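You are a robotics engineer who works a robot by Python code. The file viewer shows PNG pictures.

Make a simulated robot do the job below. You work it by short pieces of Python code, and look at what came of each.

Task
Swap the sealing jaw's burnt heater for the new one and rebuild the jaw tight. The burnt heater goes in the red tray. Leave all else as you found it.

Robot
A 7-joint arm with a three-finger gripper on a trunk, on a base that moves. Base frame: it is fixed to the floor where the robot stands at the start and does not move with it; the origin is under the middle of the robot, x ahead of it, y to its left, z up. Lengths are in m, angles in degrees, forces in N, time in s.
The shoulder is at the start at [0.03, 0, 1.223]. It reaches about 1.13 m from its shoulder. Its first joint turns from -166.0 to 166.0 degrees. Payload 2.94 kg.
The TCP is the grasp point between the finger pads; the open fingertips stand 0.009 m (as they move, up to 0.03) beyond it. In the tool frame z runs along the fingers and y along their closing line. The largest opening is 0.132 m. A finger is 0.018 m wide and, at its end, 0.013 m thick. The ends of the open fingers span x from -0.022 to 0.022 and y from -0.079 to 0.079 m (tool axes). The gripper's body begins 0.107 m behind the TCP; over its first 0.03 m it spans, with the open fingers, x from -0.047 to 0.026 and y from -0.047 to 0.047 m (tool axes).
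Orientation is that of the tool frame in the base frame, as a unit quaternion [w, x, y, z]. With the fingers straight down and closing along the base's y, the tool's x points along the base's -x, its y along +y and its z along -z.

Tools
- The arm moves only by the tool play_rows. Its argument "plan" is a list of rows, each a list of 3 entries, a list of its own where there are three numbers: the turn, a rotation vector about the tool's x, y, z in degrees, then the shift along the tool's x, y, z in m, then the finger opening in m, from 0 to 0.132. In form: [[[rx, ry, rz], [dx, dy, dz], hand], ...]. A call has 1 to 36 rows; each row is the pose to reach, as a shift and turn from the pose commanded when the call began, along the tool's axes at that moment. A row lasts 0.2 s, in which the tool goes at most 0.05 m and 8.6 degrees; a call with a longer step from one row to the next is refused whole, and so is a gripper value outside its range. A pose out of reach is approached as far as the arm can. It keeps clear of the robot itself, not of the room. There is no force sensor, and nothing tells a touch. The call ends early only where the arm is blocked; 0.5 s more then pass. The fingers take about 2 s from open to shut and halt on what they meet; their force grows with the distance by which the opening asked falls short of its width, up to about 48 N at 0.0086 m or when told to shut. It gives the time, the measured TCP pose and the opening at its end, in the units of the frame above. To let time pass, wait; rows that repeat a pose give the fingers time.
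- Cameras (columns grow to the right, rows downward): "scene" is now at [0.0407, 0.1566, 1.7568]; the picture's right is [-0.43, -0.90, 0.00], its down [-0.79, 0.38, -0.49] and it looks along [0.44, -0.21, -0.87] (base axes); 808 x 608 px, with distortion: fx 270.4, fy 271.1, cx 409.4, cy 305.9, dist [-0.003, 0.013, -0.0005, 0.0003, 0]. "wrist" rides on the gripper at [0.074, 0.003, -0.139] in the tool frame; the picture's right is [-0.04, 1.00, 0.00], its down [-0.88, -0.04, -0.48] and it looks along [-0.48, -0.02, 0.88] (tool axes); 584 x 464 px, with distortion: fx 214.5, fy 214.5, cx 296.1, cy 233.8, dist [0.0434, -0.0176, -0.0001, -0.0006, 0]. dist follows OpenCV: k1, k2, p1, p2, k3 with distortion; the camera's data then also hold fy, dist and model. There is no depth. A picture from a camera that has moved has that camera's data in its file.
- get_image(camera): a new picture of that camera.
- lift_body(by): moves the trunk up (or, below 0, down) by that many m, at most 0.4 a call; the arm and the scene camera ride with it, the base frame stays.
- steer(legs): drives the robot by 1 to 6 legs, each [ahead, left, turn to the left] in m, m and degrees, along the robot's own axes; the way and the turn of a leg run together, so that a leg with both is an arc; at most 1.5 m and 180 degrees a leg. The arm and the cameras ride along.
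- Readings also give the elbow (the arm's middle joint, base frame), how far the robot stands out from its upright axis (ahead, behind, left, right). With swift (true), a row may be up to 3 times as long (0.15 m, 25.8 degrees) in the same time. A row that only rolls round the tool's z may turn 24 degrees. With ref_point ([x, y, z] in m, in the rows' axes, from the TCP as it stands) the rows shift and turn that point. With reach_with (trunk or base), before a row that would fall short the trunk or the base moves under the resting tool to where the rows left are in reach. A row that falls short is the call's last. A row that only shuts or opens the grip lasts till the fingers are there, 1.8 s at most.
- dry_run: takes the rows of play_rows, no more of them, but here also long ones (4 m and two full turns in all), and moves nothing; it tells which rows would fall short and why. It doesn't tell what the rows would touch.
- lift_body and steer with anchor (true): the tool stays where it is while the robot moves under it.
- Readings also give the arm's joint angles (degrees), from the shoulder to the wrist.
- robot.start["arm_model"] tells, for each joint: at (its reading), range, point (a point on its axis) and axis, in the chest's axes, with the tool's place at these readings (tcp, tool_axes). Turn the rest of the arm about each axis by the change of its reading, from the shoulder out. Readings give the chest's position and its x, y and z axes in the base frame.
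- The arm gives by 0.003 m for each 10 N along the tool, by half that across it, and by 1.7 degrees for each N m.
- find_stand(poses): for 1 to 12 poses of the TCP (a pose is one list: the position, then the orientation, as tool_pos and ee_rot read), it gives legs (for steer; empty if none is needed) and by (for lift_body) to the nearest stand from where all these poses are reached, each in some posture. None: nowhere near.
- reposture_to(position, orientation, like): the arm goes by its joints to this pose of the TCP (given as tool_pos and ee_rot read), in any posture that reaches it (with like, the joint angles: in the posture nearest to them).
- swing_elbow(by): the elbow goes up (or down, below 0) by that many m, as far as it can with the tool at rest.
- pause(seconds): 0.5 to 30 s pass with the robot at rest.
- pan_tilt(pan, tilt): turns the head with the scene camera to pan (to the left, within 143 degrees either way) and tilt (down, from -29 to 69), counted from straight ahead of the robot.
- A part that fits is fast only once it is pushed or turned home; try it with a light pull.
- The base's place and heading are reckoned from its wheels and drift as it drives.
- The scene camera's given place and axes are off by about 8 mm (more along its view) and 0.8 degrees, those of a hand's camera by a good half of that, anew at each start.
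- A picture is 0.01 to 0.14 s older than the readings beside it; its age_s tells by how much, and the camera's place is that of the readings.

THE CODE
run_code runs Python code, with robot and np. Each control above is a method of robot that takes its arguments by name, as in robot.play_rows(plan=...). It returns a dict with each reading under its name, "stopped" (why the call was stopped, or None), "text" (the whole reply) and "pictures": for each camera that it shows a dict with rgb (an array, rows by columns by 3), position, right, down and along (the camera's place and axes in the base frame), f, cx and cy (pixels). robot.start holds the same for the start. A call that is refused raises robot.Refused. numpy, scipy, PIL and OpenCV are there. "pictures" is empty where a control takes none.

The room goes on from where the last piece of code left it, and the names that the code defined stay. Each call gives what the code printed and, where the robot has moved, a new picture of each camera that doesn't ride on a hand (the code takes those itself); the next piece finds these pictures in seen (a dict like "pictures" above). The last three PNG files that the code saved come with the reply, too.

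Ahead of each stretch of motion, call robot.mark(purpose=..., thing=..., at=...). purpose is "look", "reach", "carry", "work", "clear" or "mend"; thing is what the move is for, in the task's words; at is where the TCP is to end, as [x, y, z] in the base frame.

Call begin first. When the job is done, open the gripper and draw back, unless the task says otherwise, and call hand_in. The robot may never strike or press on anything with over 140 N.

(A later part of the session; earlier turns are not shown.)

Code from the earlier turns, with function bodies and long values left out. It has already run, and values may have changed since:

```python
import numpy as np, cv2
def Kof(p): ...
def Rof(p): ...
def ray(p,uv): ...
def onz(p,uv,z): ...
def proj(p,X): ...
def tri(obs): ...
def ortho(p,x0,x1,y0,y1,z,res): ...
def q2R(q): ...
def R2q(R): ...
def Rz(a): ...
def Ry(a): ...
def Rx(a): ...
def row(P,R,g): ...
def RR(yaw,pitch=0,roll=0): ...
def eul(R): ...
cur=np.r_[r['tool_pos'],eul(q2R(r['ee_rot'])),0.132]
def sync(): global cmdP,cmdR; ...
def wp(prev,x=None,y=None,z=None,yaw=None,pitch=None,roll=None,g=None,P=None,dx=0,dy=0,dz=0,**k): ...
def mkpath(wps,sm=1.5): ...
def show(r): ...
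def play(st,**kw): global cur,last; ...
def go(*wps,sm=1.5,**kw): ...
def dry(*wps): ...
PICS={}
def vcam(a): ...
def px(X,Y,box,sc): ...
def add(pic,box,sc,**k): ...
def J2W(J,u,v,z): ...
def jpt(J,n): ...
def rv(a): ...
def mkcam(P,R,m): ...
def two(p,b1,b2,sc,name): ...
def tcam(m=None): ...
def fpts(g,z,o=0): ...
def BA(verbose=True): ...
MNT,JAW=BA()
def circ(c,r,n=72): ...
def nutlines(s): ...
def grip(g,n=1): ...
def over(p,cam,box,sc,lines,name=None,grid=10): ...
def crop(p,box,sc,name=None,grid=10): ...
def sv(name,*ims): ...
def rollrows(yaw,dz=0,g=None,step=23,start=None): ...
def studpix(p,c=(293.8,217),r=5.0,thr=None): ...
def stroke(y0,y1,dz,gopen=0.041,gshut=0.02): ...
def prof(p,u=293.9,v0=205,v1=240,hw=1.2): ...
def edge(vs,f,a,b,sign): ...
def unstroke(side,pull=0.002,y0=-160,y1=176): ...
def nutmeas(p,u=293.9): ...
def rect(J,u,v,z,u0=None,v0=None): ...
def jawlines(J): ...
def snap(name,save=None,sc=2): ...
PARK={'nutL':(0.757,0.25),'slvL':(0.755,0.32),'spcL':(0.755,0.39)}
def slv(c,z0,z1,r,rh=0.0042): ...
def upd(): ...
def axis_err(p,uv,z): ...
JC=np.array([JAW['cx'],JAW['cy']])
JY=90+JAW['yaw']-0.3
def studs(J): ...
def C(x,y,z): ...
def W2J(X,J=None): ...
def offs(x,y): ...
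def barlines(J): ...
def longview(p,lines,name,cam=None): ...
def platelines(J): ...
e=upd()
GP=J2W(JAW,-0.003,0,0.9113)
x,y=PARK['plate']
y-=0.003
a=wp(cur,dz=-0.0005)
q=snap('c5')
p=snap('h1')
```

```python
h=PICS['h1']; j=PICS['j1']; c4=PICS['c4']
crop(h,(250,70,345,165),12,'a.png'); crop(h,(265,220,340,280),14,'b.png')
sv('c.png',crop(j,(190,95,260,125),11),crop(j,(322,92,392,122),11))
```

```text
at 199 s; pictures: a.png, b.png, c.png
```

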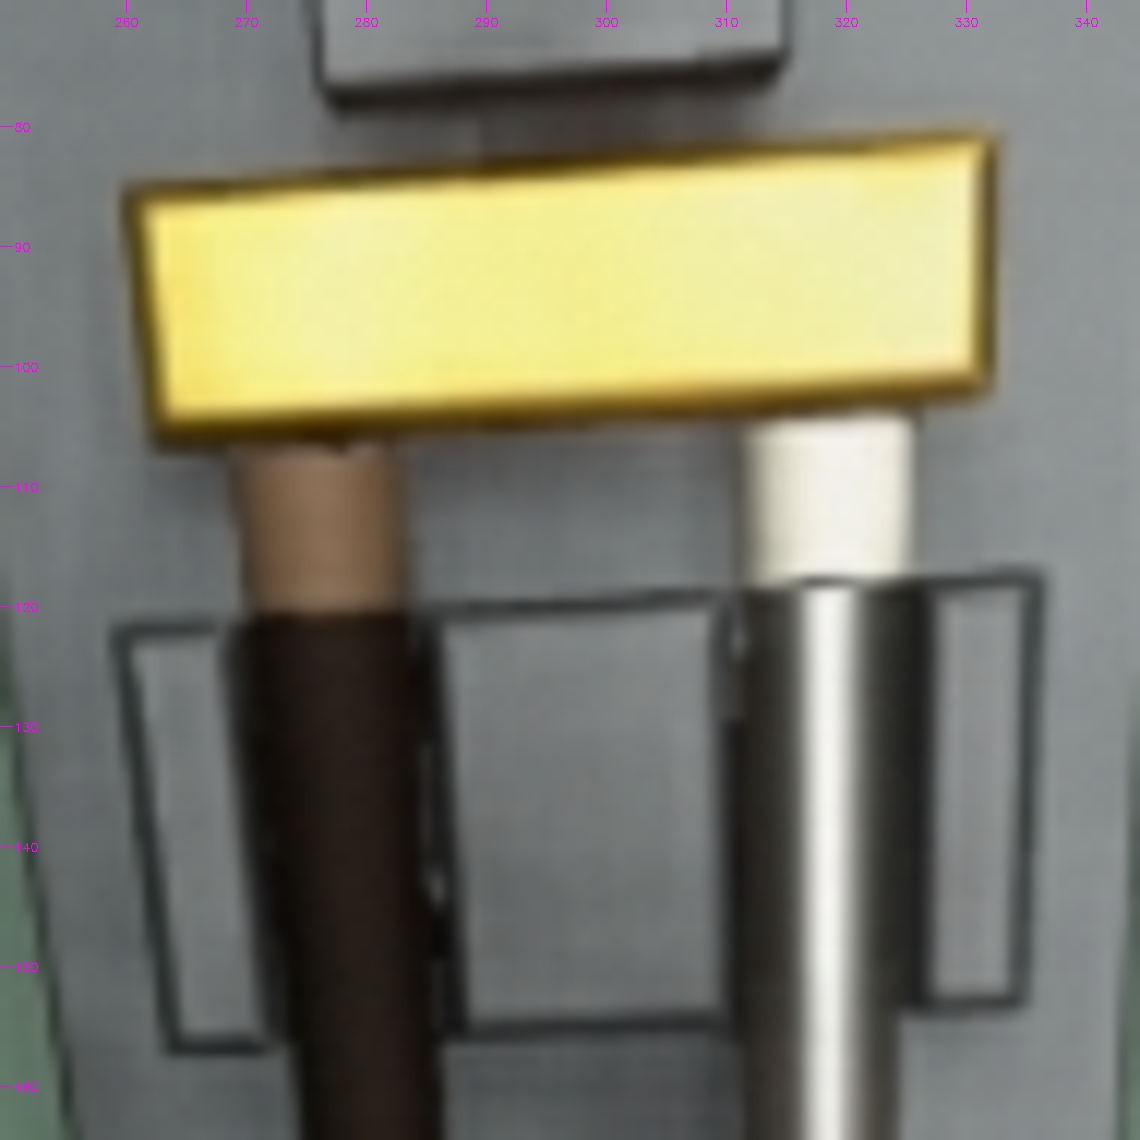

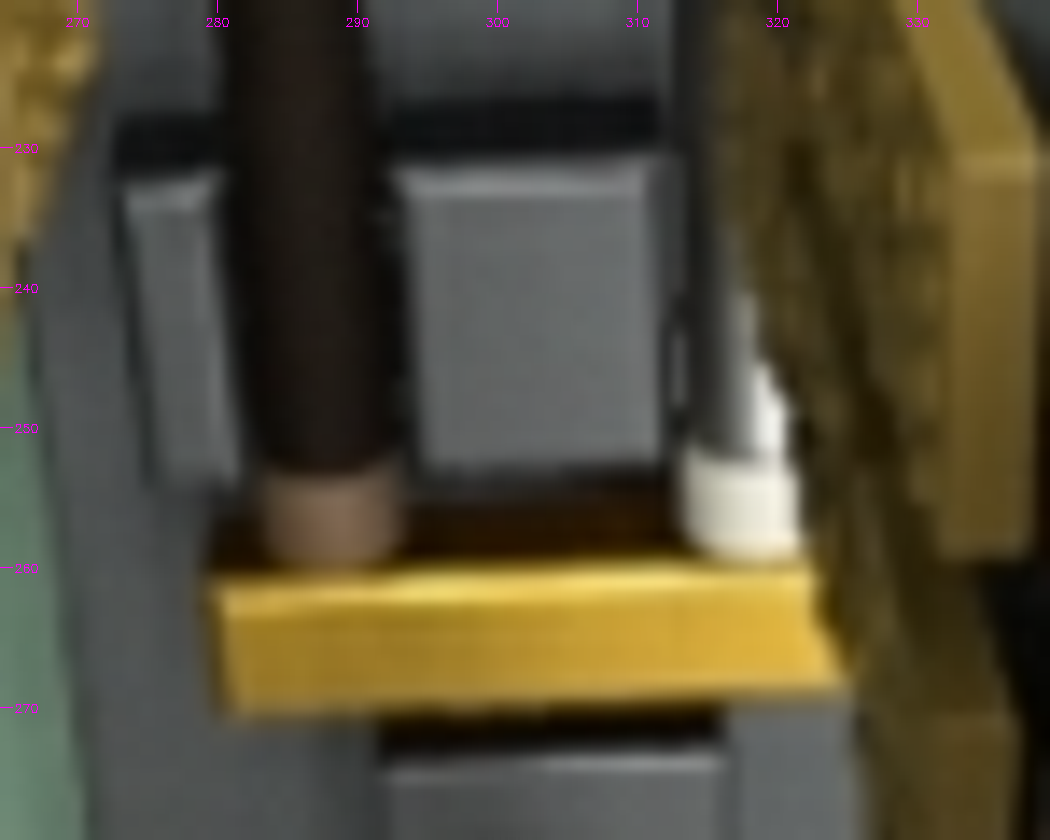

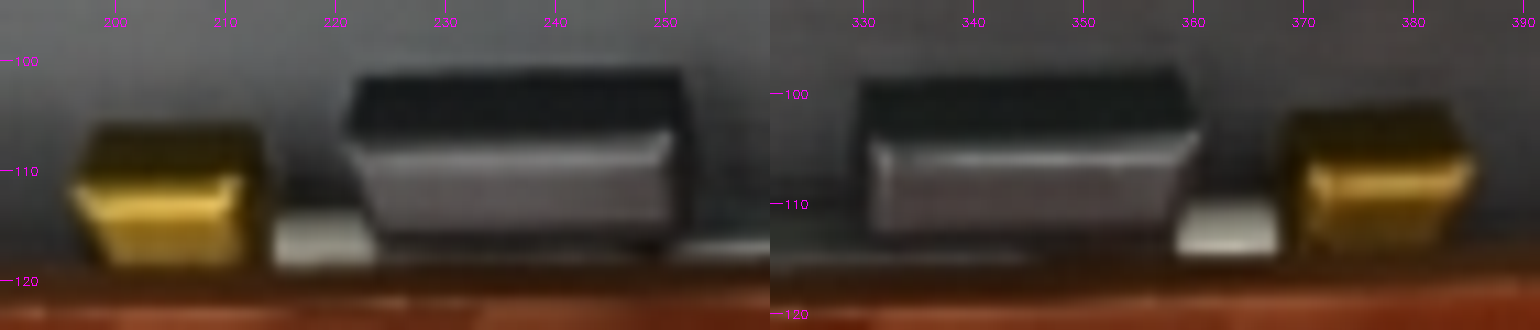

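```python
hc,jc=h['cam'],j['cam']
for n,a,b in [('brass outer',(332.7,80.2),(195.6,111.5)),('brass inner',(332.2,102.3),(212,110.3)),('saddle outer',(336.5,117),(220.8,107)),('saddle inner',(335,154),(251,106))]:
    X,rr=tri([(hc,a),(jc,b)]); print(n,W2J(X),rr)
for n,uv in [('brassL inner near',(369.2,106)),('brassL outer',(385.8,105.8)),('sadL in',(330.3,104)),('sadL out',(361,103.5))]: print(n,W2J(onz(jc,uv,0.8765)))
for z in [0.872,0.874]:
    print(z)
    for n,uv in [('burnt L',(269.2,112)),('burnt R',(283.4,112)),('good L',(311.7,110)),('good R',(325.7,110)),('b L',(274.5,160)),('b R',(286.5,160)),('b far L',(283.3,256)),('b far R',(293.3,256)),('g far L',(313.2,255))]:
        print(' ',n,W2J(onz(hc,uv,z)))
    print('  j1 near silhouette',W2J(onz(jc,(218,113.5),z)),W2J(onz(jc,(363,109.6),z)))
o,d=ray(jc,(218,113.5)); print(W2J(o),Rz(-JAW['yaw'])@d)
for n,uv in [('brass far outer',(259.6,84.8)),('brass far inner',(262,106.8)),('saddle far',(258.7,121.5)),('g1',(268.3,121.5)),('g2',(285.2,120.3)),('g3',(309.8,118.8)),('g4',(327,118))]: print(n,W2J(onz(hc,uv,0.8765)))
print(W2J(onz(hc,(279.2,260.8),0.8765)),W2J(onz(hc,(280.5,270.8),0.8765)))
```

```text
brass outer [-0.0966 -0.03    0.8777] [array([-0.3,  0.7]), array([-0.5, -0.2])]
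brass inner [-0.0812 -0.0301  0.8757] [array([-0.6,  1.4]), array([-1.1, -0.4])]
saddle outer [-0.0704 -0.0341  0.8778] [array([-0.4,  0.9]), array([-0.8, -0.3])]
saddle inner [-0.0403 -0.0342  0.8772] [array([-0.3,  0.6]), array([-0.5, -0.3])]
brassL inner near [ 0.0796 -0.0303  0.8765]
brassL outer [ 0.0965 -0.0298  0.8765]
sadL in [ 0.0397 -0.0335  0.8765]
sadL out [ 0.0706 -0.0329  0.8765]
0.872
  burnt L [-0.0779  0.0243  0.872 ]
  burnt R [-0.0773  0.0117  0.872 ]
  good L [-0.0775 -0.0133  0.872 ]
  good R [-0.0769 -0.0256  0.872 ]
  b L [-0.0375  0.0238  0.872 ]
  b R [-0.0369  0.012   0.872 ]
  b far L [0.0764 0.0243 0.872 ]
  b far R [0.077  0.0119 0.872 ]
  g far L [ 0.0768 -0.0128  0.872 ]
  j1 near silhouette [-0.0764 -0.0246  0.872 ] [ 0.0756 -0.0247  0.872 ]
0.874
  burnt L [-0.0779  0.0241  0.874 ]
  burnt R [-0.0773  0.0116  0.874 ]
  good L [-0.0775 -0.0132  0.874 ]
  good R [-0.0768 -0.0254  0.874 ]
  b L [-0.0378  0.0235  0.874 ]
  b R [-0.0372  0.0119  0.874 ]
  b far L [0.075  0.0241 0.874 ]
  b far R [0.0757 0.0118 0.874 ]
  g far L [ 0.0754 -0.0126  0.874 ]
  j1 near silhouette [-0.0757 -0.0256  0.874 ] [ 0.075  -0.0257  0.874 ]
[ 0.0008 -0.1444  1.1048] [ 0.4388 -0.2828 -0.8529]
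brass far outer [-0.0972  0.0295  0.8765]
brass far inner [-0.0819  0.0295  0.8765]
saddle far [-0.0711  0.0339  0.8765]
g1 [-0.0707  0.0254  0.8765]
g2 [-0.0709  0.0104  0.8765]
g3 [-0.0709 -0.0113  0.8765]
g4 [-0.0707 -0.0263  0.8765]
[0.0802 0.0294 0.8765] [0.0956 0.0291 0.8765]
at 199 s; pictures: none, as the robot has not moved
```

```python
HV=0.0185
e=upd()
GP=J2W(JAW,-0.0003,HV-0.0004,0.8982)
robot.mark(purpose='reach',thing='burnt heater',at=list(GP))
go(dict(P=list(np.r_[GP[:2],0.925]-e),g=0.022,v=0.01),dict(P=list(GP-e-[0,0,0.0004]),v=0.012))
p0=snap('h2'); print(p0['P'],W2J(p0['P']),eul(p0['Rt']))
def rod(J,v,z,L=0.079,r=0.006): return rect(J,L,v+r,z,v0=v-r)
over(p0,p0['cam'],(235,80,355,310),5,[rod(JAW,HV,0.873),rod(JAW,-HV,0.873)],'a.png');
```

```text
t 200.6 pos [0.8793 0.1623 0.8974] ypr [88.06 -0.09  0.24] gap 0.0231 err mm [-1.7  0.8  1. ] J [1.0, 50.9, 24.3, 50.0, 0.0, 54.6, -89.0] stopped None
[0.8792 0.1619 0.8978] [-0.0005  0.0182  0.8978] [88.0288 -0.0713  0.2768]
at 201 s; pictures: scene, a.png
```

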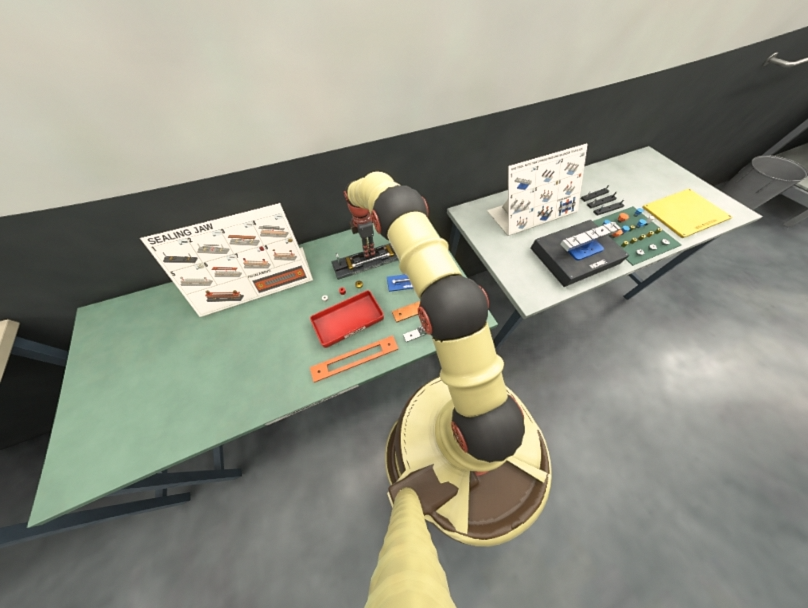

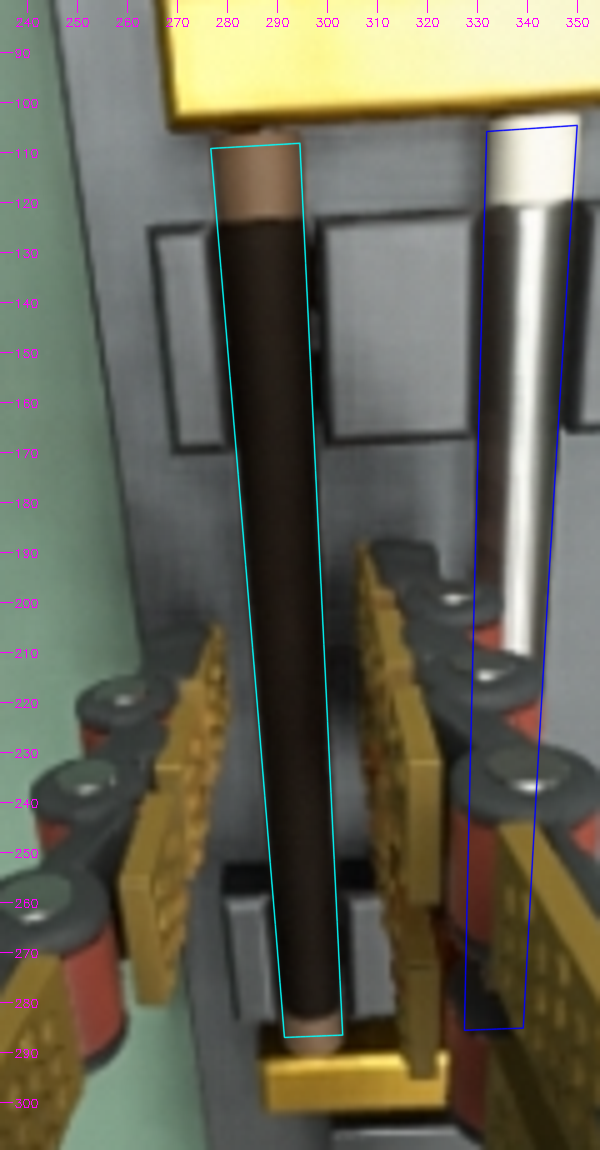

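```python
grip(0.005)
p=snap('h3'); print(W2J(p['P']),eul(p['Rt']))
robot.mark(purpose='carry',thing='burnt heater',at=[0.628,0.345,0.884])
go(dict(dz=0.03,v=0.008))
q=snap('h4'); print(W2J(q['P']),eul(q['Rt']))
sv('a.png',crop(p,(245,80,345,310),5),crop(q,(245,80,345,310),5))
sv('b.png',crop(p,(265,90,310,130),14),crop(q,(265,90,310,130),14))
sv('c.png',crop(p,(275,265,320,305),14),crop(q,(275,265,320,305),14))
```

```text
t 202.0 pos [0.879  0.1615 0.897 ] ypr [88.05  0.32  0.17] gap 0.0124 err mm [-2.   0.   0.6] J [1.2, 50.9, 24.4, 50.1, 0.5, 54.4, -89.4] stopped None
[-0.0013  0.0176  0.8972] [88.0868  0.3386  0.2329]
t 203.6 pos [0.8808 0.1619 0.9286] ypr [88.22 -0.08 -0.08] gap 0.0124 err mm [-0.2  0.4  2.2] J [1.1, 48.4, 23.9, 51.2, 0.1, 56.0, -89.2] stopped None
[-0.0013  0.0189  0.9283] [88.1412 -0.0121 -0.0247]
at 204 s; pictures: scene, a.png, b.png, c.png
```

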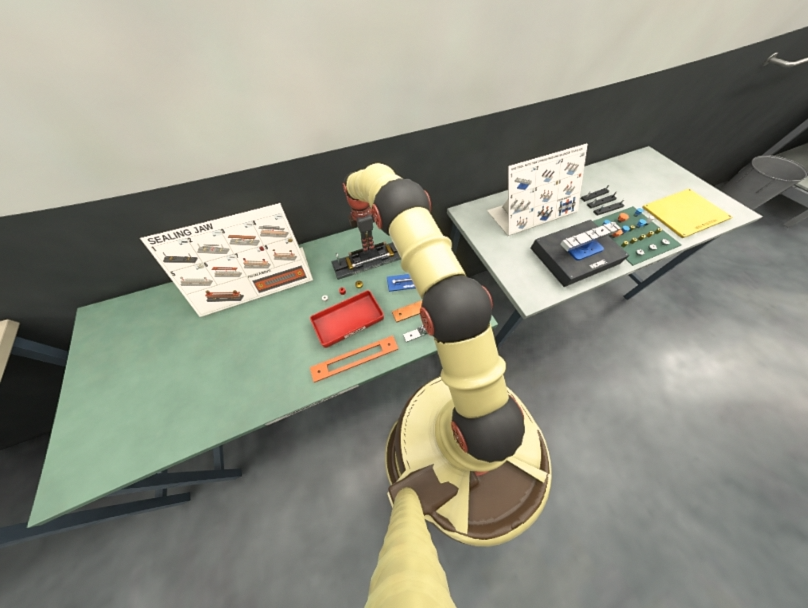

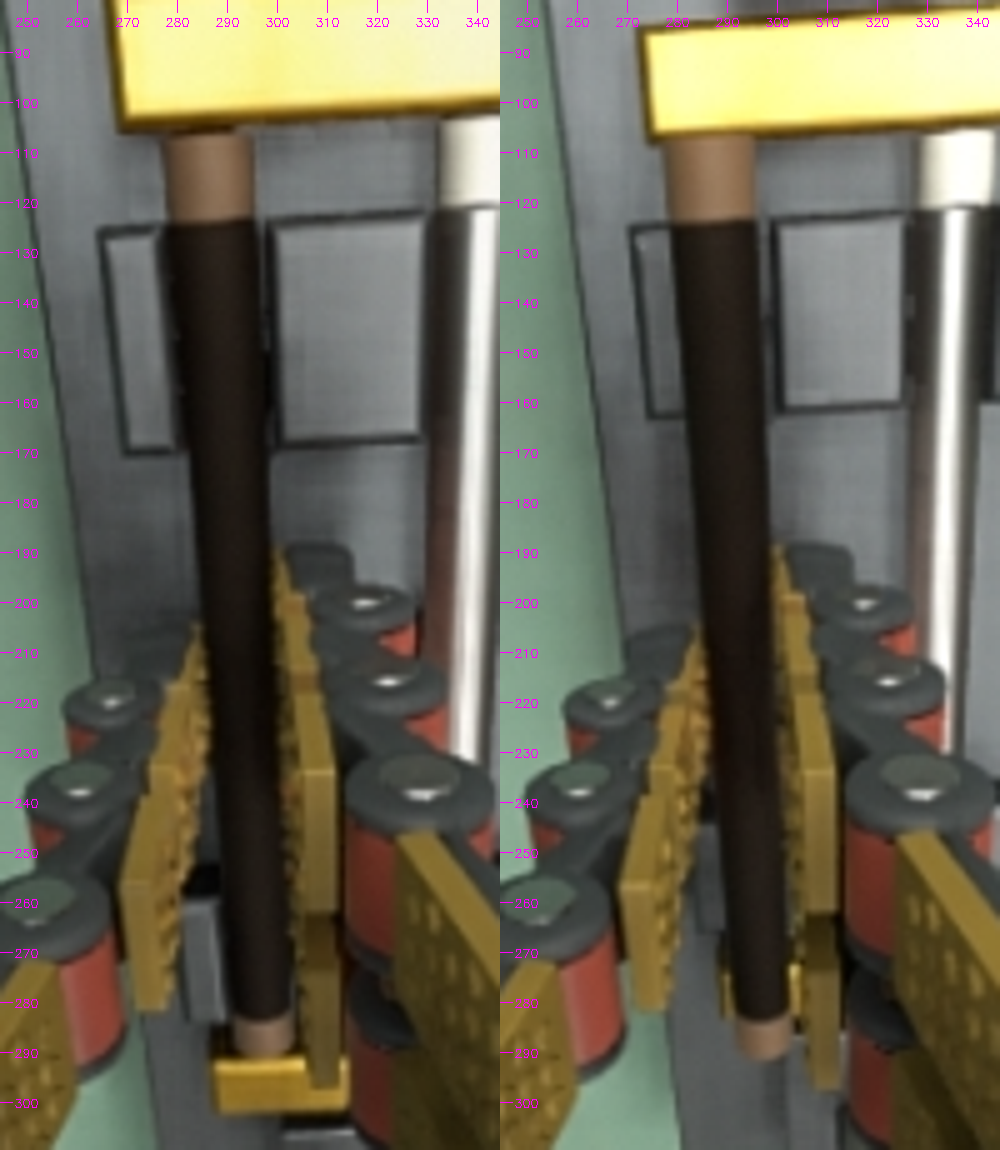

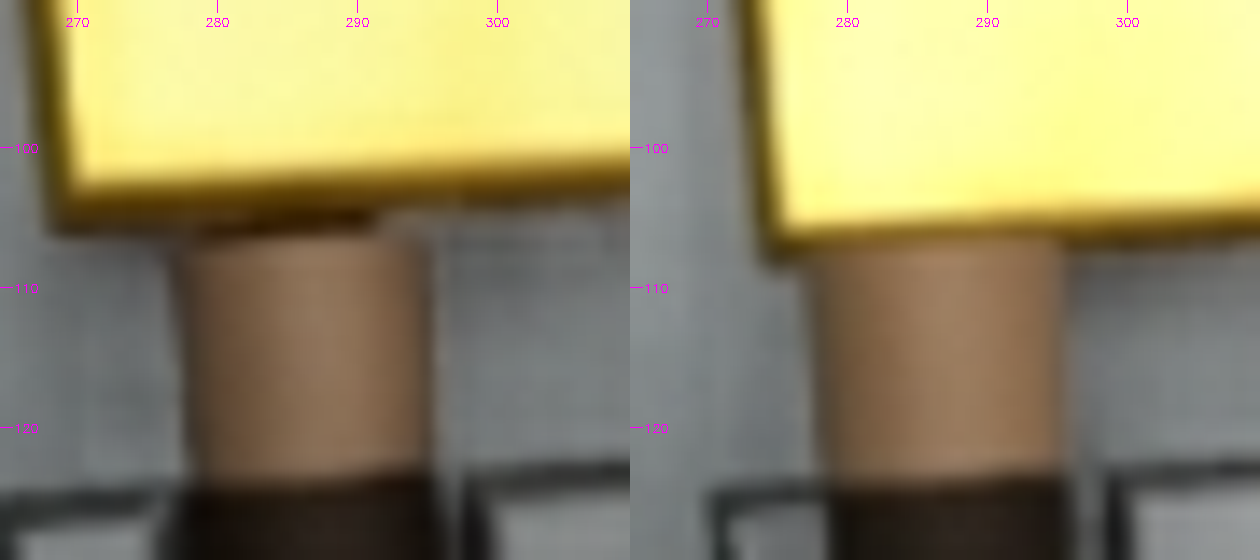

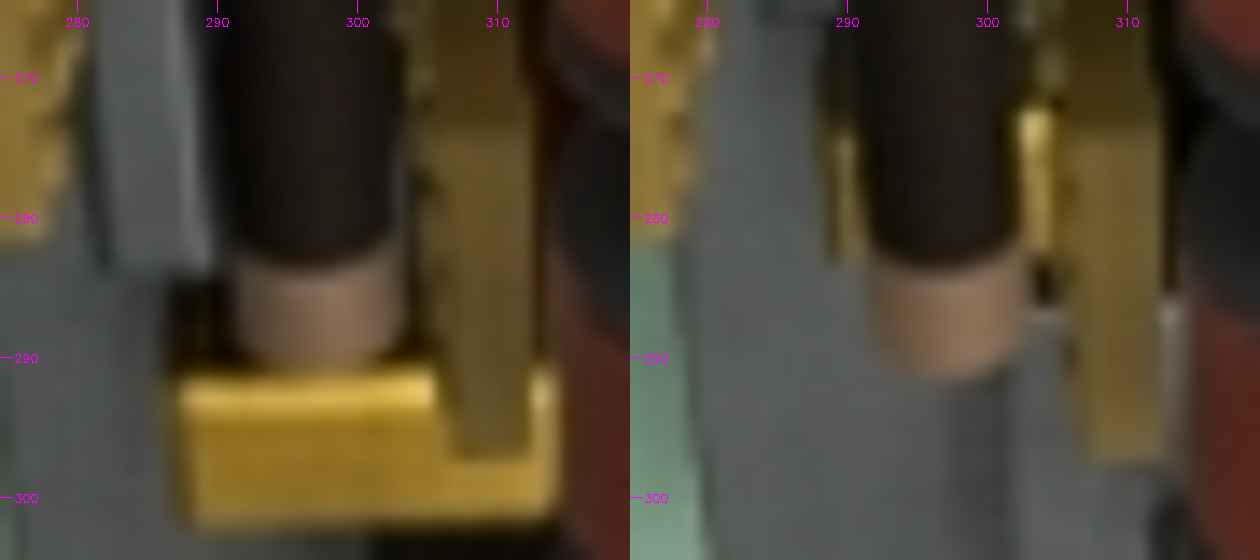

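```python
g4=PICS['g4']; sp=PICS['sp1']
print('tray floor',tri([(g4['cam'],(121,308)),(sp['cam'],(568,155))]))
go(dict(P=C(0.84,0.175,0.965),v=0.03),dict(P=C(0.645,0.335,0.955),yaw=94),dict(P=C(0.628,0.345,0.905),v=0.03),dict(P=C(0.628,0.345,0.8835),v=0.008))
p=snap('t1','a.png'); print(p['P'])
```

```text
tray floor (array([0.6123, 0.4032, 0.9078]), [array([-0. ,  0.6]), array([-0.4, -0.3])])
t 206.7 pos [0.6289 0.344  0.8845] ypr [94.21  0.08  0.08] gap 0.0124 err mm [-0.1 -0.2  2.9] J [-17.9, 19.7, 43.6, 86.6, 0.5, 29.8, -76.7] stopped None
[0.6275 0.3437 0.884 ]
at 207 s; pictures: scene, a.png
```

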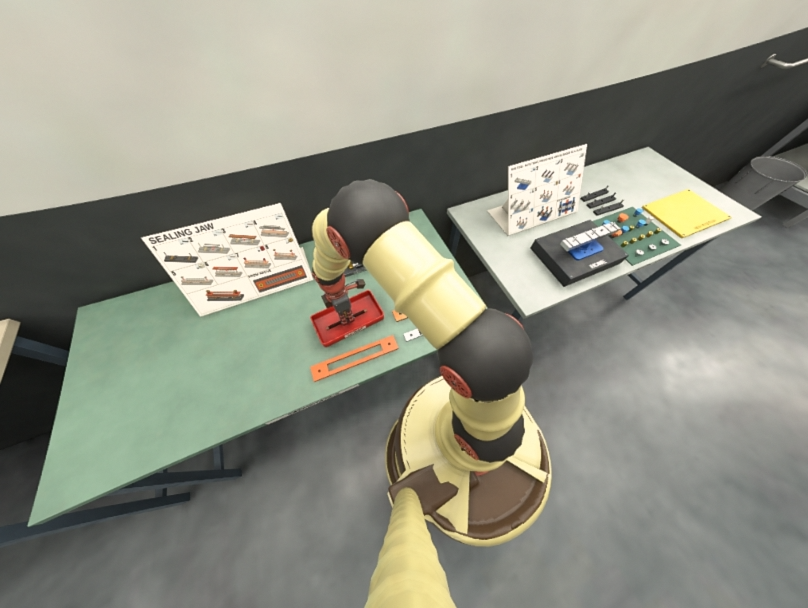

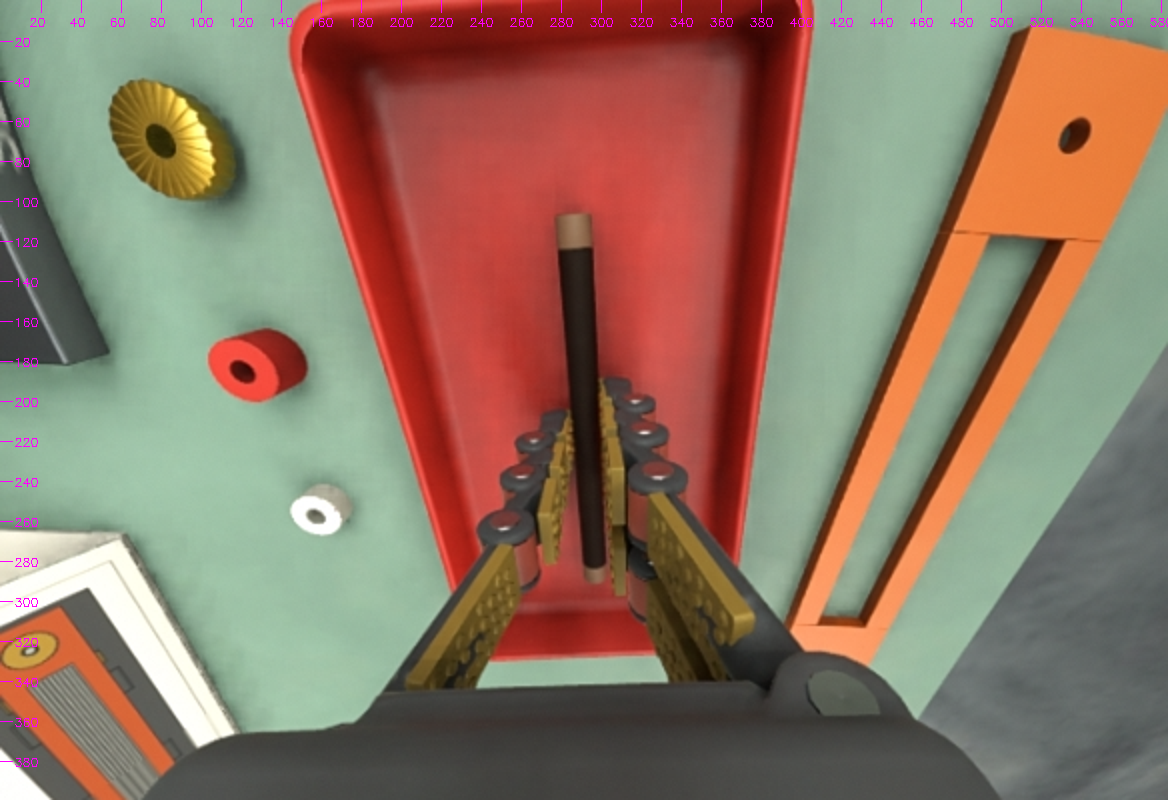

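```python
sr=PICS['sr1']['cam']; cc=PICS['c4']['cam']
A,ra=tri([(sr,(463.5,110)),(cc,(142.3,167.5))]); Bq,rb=tri([(sr,(401.3,231.5)),(cc,(161.3,313.5))]); print(A,ra,Bq,rb)
HC=(A+Bq)/2; hy=np.degrees(np.arctan2(*(Bq-A)[[1,0]])); print(HC,hy,np.linalg.norm(Bq-A))
a=wp(cur,dz=-0.002); play([a,wp(a,g=0.028)])
q=snap('t2'); print(q['P'])
robot.mark(purpose='reach',thing='new heater',at=[HC[0],HC[1],0.888])
go(dict(dz=0.05,v=0.025),dict(P=C(0.64,0.29,0.955)),dict(P=C(HC[0]-0.004,HC[1]+0.02,0.945),yaw=hy),dict(P=C(HC[0],HC[1],0.915),v=0.02))
p=snap('k1'); print(p['P'],eul(p['Rt']))
def rodw(c,yaw,L=0.08,r=0.006):
    J=dict(cx=c[0],cy=c[1],yaw=yaw-90); return rect(J,L,r,c[2])
sv('a.png',over(p,p['cam'],(215,60,375,320),4,[rodw(HC,hy)]),crop(q,(215,60,375,320),4))
```

```text
[ 0.6674 -0.025   0.8641] [array([-0.1,  0.6]), array([-0.4, -0.8])] [0.709  0.1194 0.865 ] [array([0.1, 0.2]), array([-0.1, -0.4])]
[0.6882 0.0472 0.8646] 73.9437803407822 0.15021826879800626
t 207.5 pos [0.628  0.3442 0.8833] ypr [94.21  0.08  0.08] gap 0.0283 err mm [-1.   0.   3.7] J [-18.0, 20.0, 43.6, 86.3, 0.3, 29.8, -76.4] stopped None
[0.6271 0.3443 0.8833]
t 211.0 pos [0.6893 0.0473 0.9156] ypr [73.99  0.09 -0.07] gap 0.0283 err mm [0.1 0.9 2.7] J [12.7, 23.0, 39.0, 81.1, 0.3, 36.5, -86.9] stopped None
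[0.688  0.0464 0.915 ] [74.0103  0.1329 -0.0239]
at 211 s; pictures: scene, a.png
```

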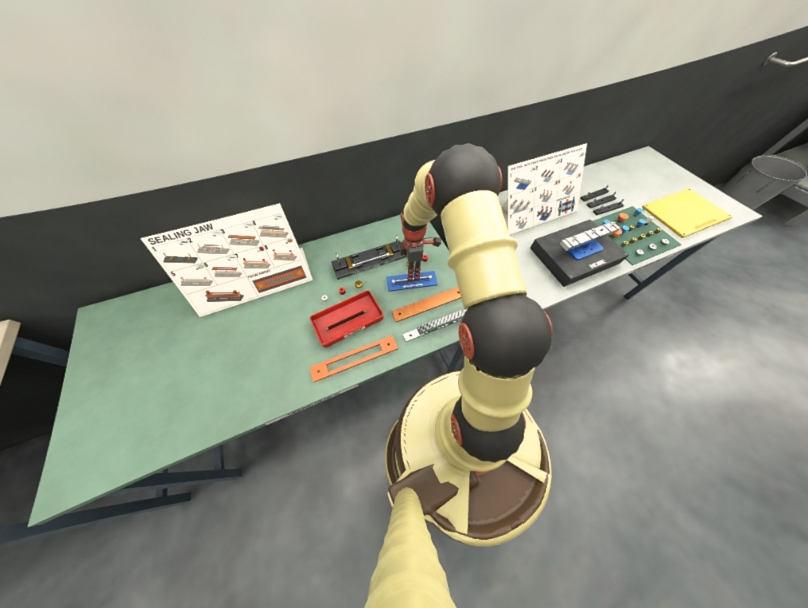

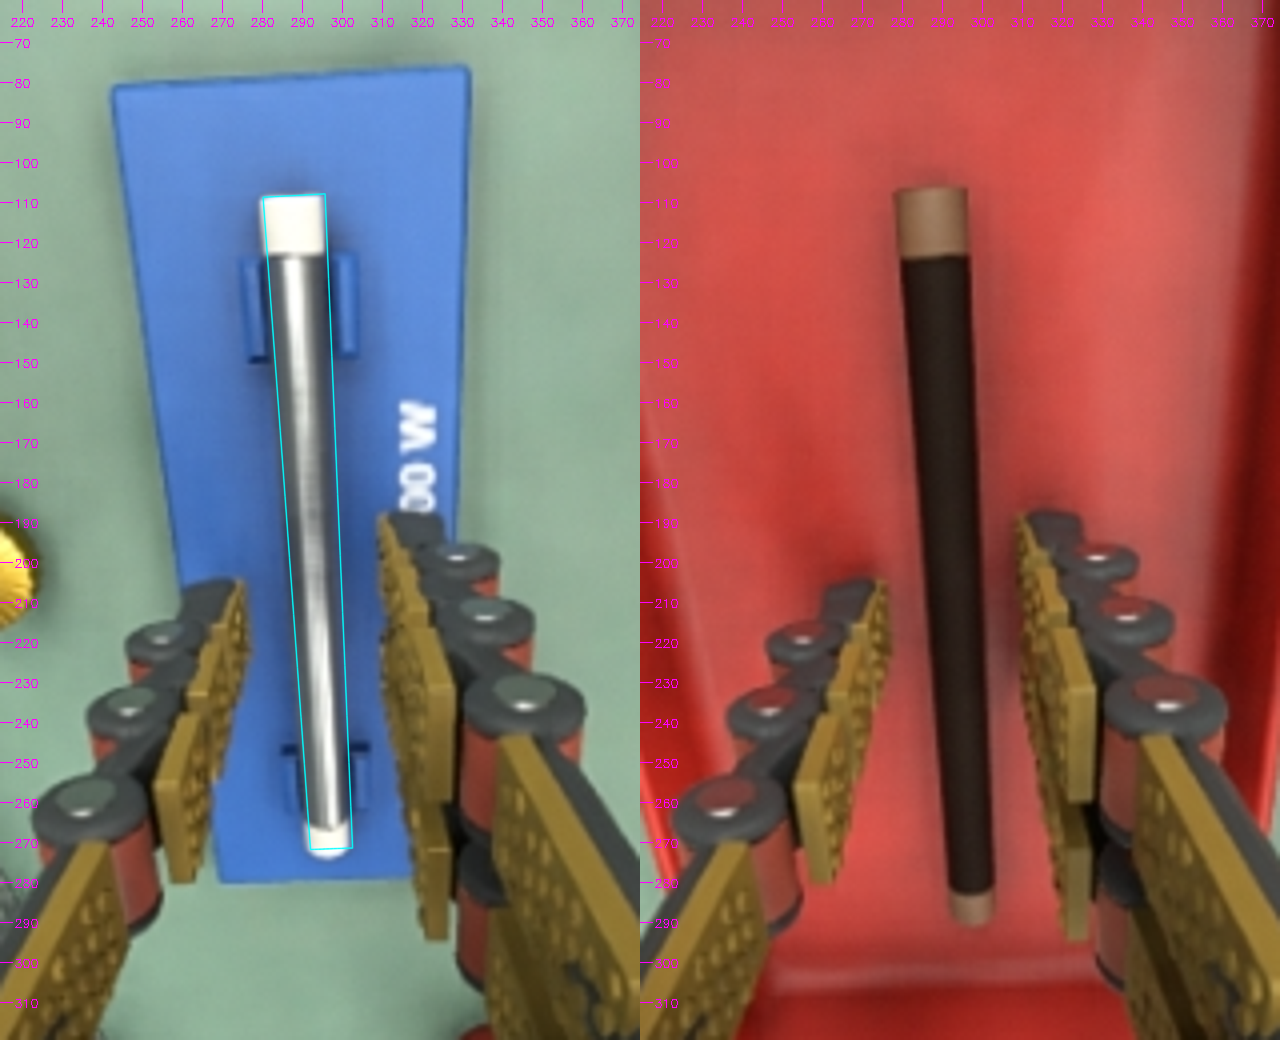

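```python
kc=p['cam']
print(tri([(kc,(242.5,81)),(cc,(92.5,118)),(sr,(440,76.5))]),tri([(kc,(331.7,76)),(cc,(198.5,139.7)),(sr,(500,92))]))
def cyl(c,yaw,s,r=0.006):
    d=np.array([np.cos(np.radians(yaw)),np.sin(np.radians(yaw)),0]); n=np.array([-d[1],d[0],0]); a=np.linspace(0,2*np.pi,49)
    return np.array(c)+d*s+r*(np.outer(np.cos(a),n)+np.outer(np.sin(a),[0,0,1]))
Hc=HC.copy(); Hc[2]=0.8612
L=[cyl(Hc,hy,s_) for s_ in (-0.08,-0.07,0.07,0.08)]
sv('a.png',over(PICS['c4'],cc,(120,150,180,200),10,L),over(PICS['c4'],cc,(135,285,195,335),10,L))
sv('b.png',over(p,kc,(260,95,320,145),10,L),over(p,kc,(270,240,330,290),10,L))
```

```text
(array([ 0.6939, -0.0578,  0.8539]), [array([-0.4,  0.4]), array([ 0.1, -0.8]), array([0.2, 0.3])]) (array([ 0.627 , -0.0389,  0.8537]), [array([ 0.6, -0.4]), array([-0.5, -0.2]), array([-0.5,  0.3])])
at 211 s; pictures: a.png, b.png
```

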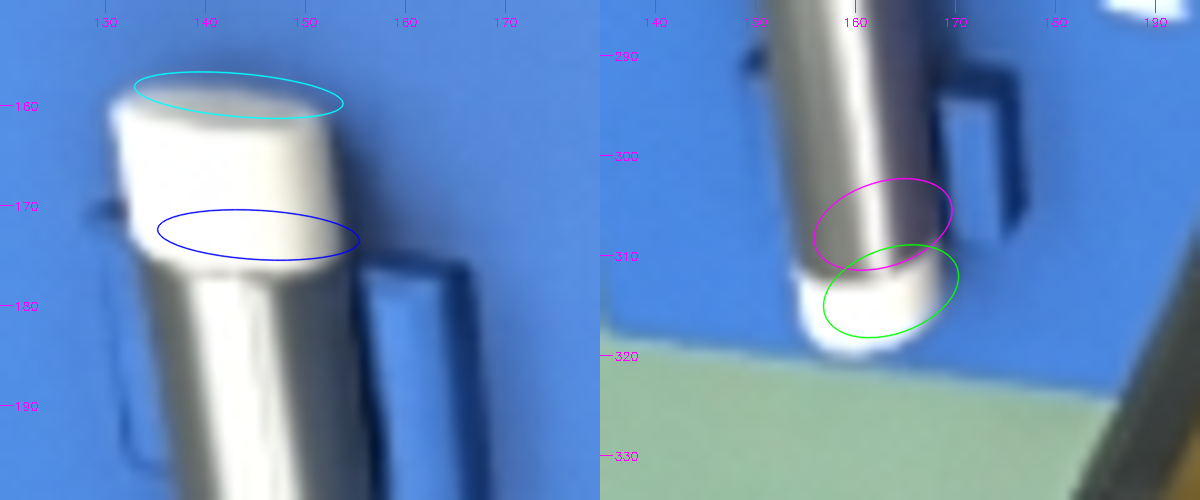

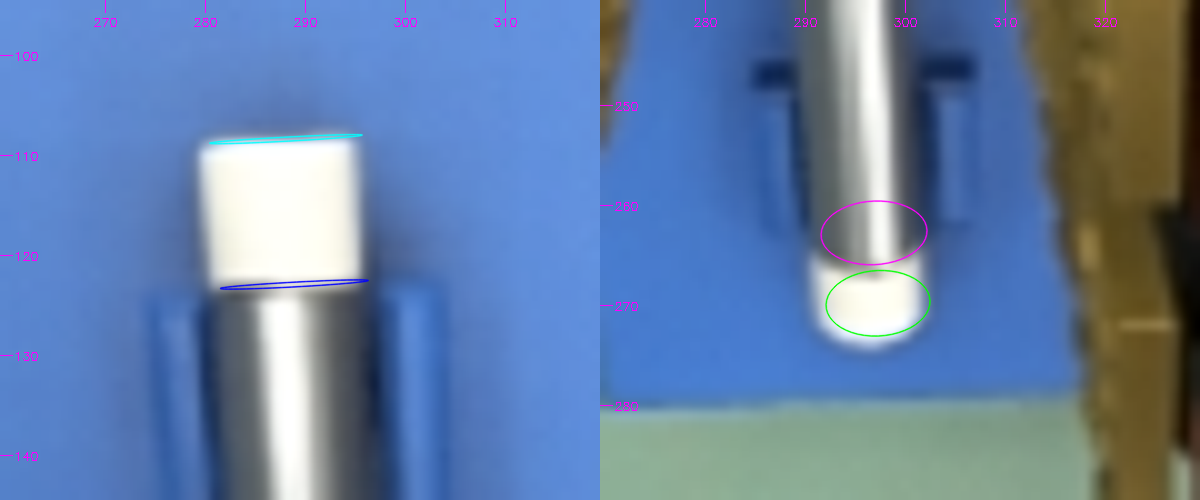

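```python
e=upd()
GP=np.array([HC[0]+0.0007,HC[1]-0.0002,0.8872])
go(dict(P=list(GP-e),g=0.024,v=0.012))
grip(0.005)
p=snap('k2'); print(p['P'],eul(p['Rt']))
HP=J2W(JAW,0,HV,0.897)
robot.mark(purpose='carry',thing='new heater',at=list(HP))
go(dict(dz=0.025,v=0.012),dict(P=C(0.72,0.07,0.955),yaw=78),dict(P=C(HP[0]-0.02,HP[1]-0.002,0.965),yaw=JY+0.2),dict(P=C(HP[0],HP[1],0.945),v=0.02),dict(P=C(HP[0],HP[1],0.915),v=0.015))
q=snap('k3'); print(W2J(q['P']),eul(q['Rt']))
h3,h4=PICS['h3'],PICS['h4']
sv('a.png',crop(p,(245,80,345,310),5),crop(q,(245,80,345,310),5))
sv('b.png',crop(h4,(255,90,315,170),9),crop(q,(255,90,315,170),9),crop(h3,(255,90,315,170),9))
sv('c.png',crop(h4,(275,255,320,305),11),crop(q,(275,255,320,305),11),crop(h3,(275,255,320,305),11))
```

```text
t 212.3 pos [0.6886 0.0479 0.8876] ypr [73.99  0.07  0.09] gap 0.024 err mm [-1.5  0.8  2.5] J [12.7, 25.7, 39.9, 79.8, 0.4, 34.4, -86.9] stopped None
t 213.6 pos [0.6893 0.0477 0.8876] ypr [73.99  0.14  0.18] gap 0.0122 err mm [-0.8  0.6  2.5] J [12.6, 25.8, 39.8, 79.7, 0.3, 34.6, -86.8] stopped None
[0.6888 0.0478 0.8869] [74.0026  0.144   0.2372]
t 217.0 pos [0.8794 0.1621 0.9134] ypr [88.22  0.08 -0.08] gap 0.0122 err mm [-1.1  0.5  1.1] J [1.0, 49.5, 23.7, 51.5, 0.1, 54.8, -89.3] stopped None
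[-0.0007  0.0175  0.9138] [88.2103  0.1007 -0.0686]
at 217 s; pictures: scene, a.png, b.png, c.png
```

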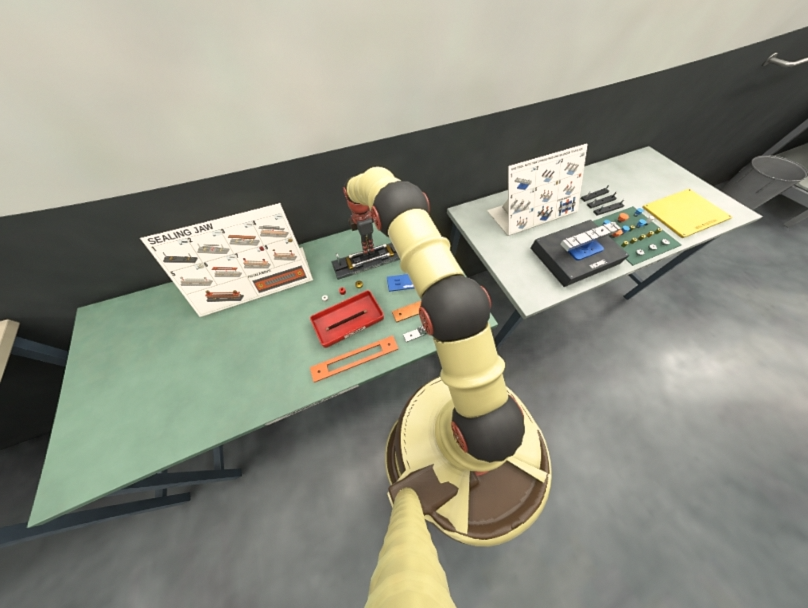

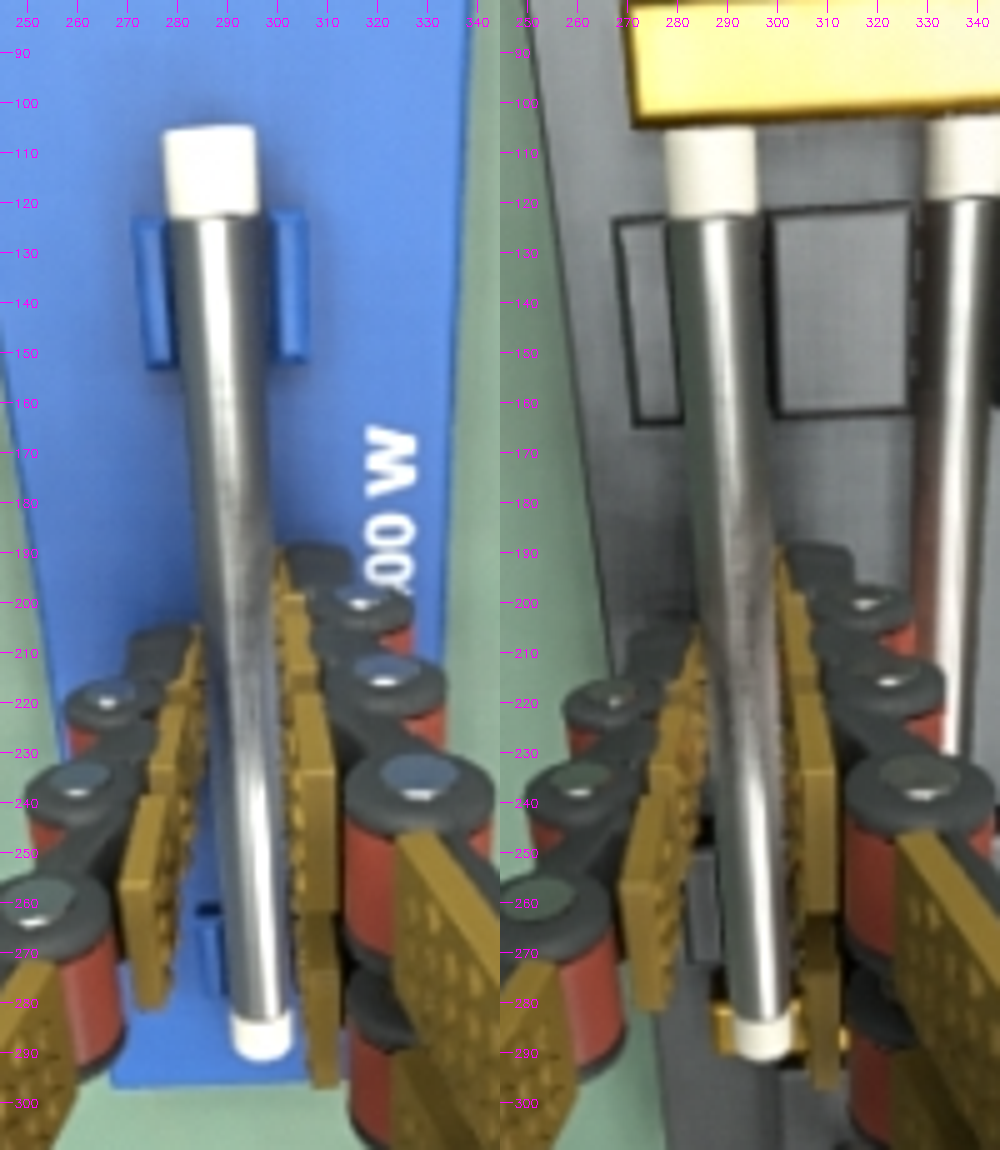

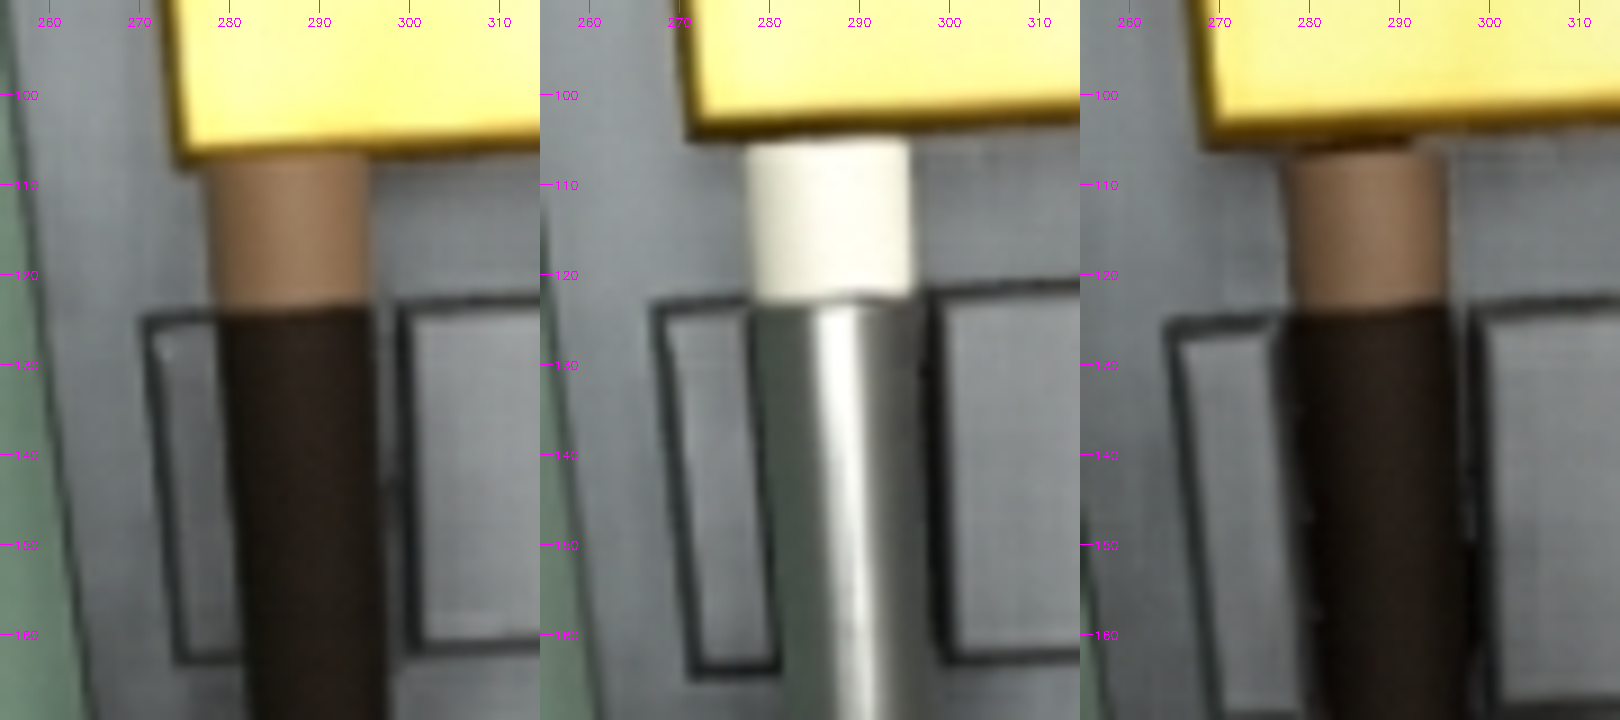

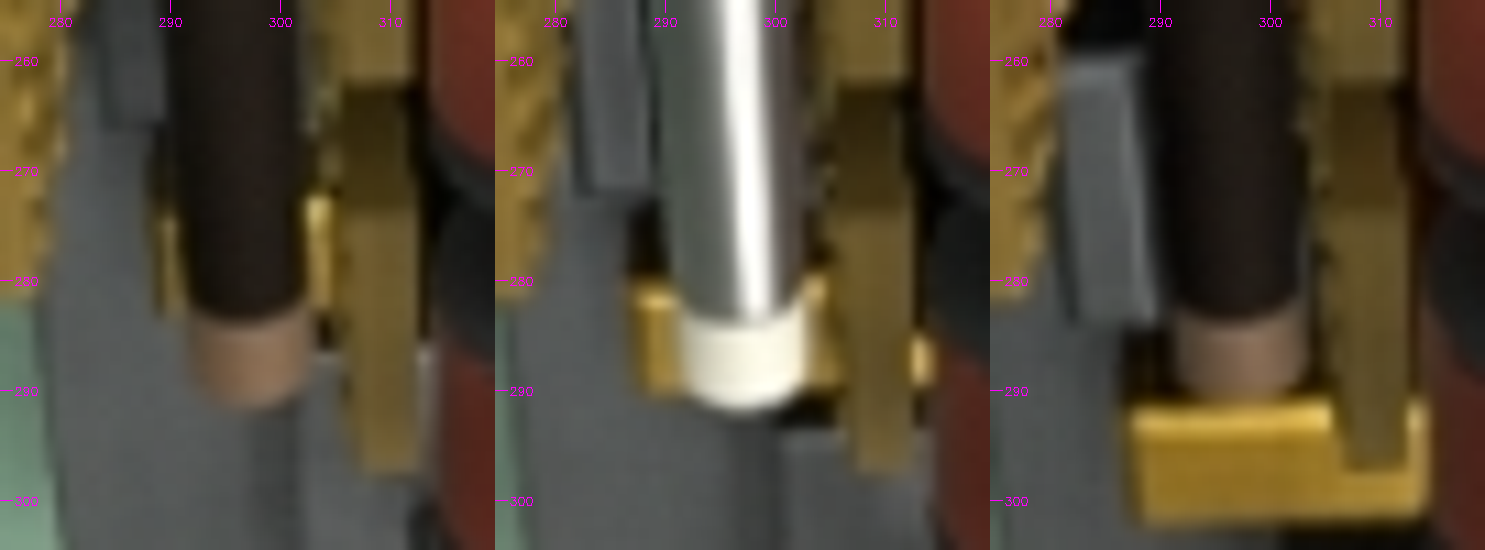

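```python
go(dict(dy=-0.0004,dx=0.0003,dz=-0.003,v=0.003),dict(dz=-0.0145,v=0.005),sm=1)
q=snap('k4'); print(W2J(q['P']),eul(q['Rt']))
sv('b.png',crop(q,(255,90,315,170),9),crop(h3,(255,90,315,170),9))
sv('c.png',crop(q,(275,255,320,305),11),crop(h3,(275,255,320,305),11))
```

```text
t 218.3 pos [0.879  0.1622 0.8979] ypr [88.22  0.08 -0.08] gap 0.0122 err mm [-1.8  1.   3.1] J [1.0, 50.9, 23.9, 50.8, 0.1, 53.9, -89.1] stopped None
[0.0003 0.0176 0.8977] [88.1654  0.0827 -0.0787]
at 218 s; pictures: scene, b.png, c.png
```

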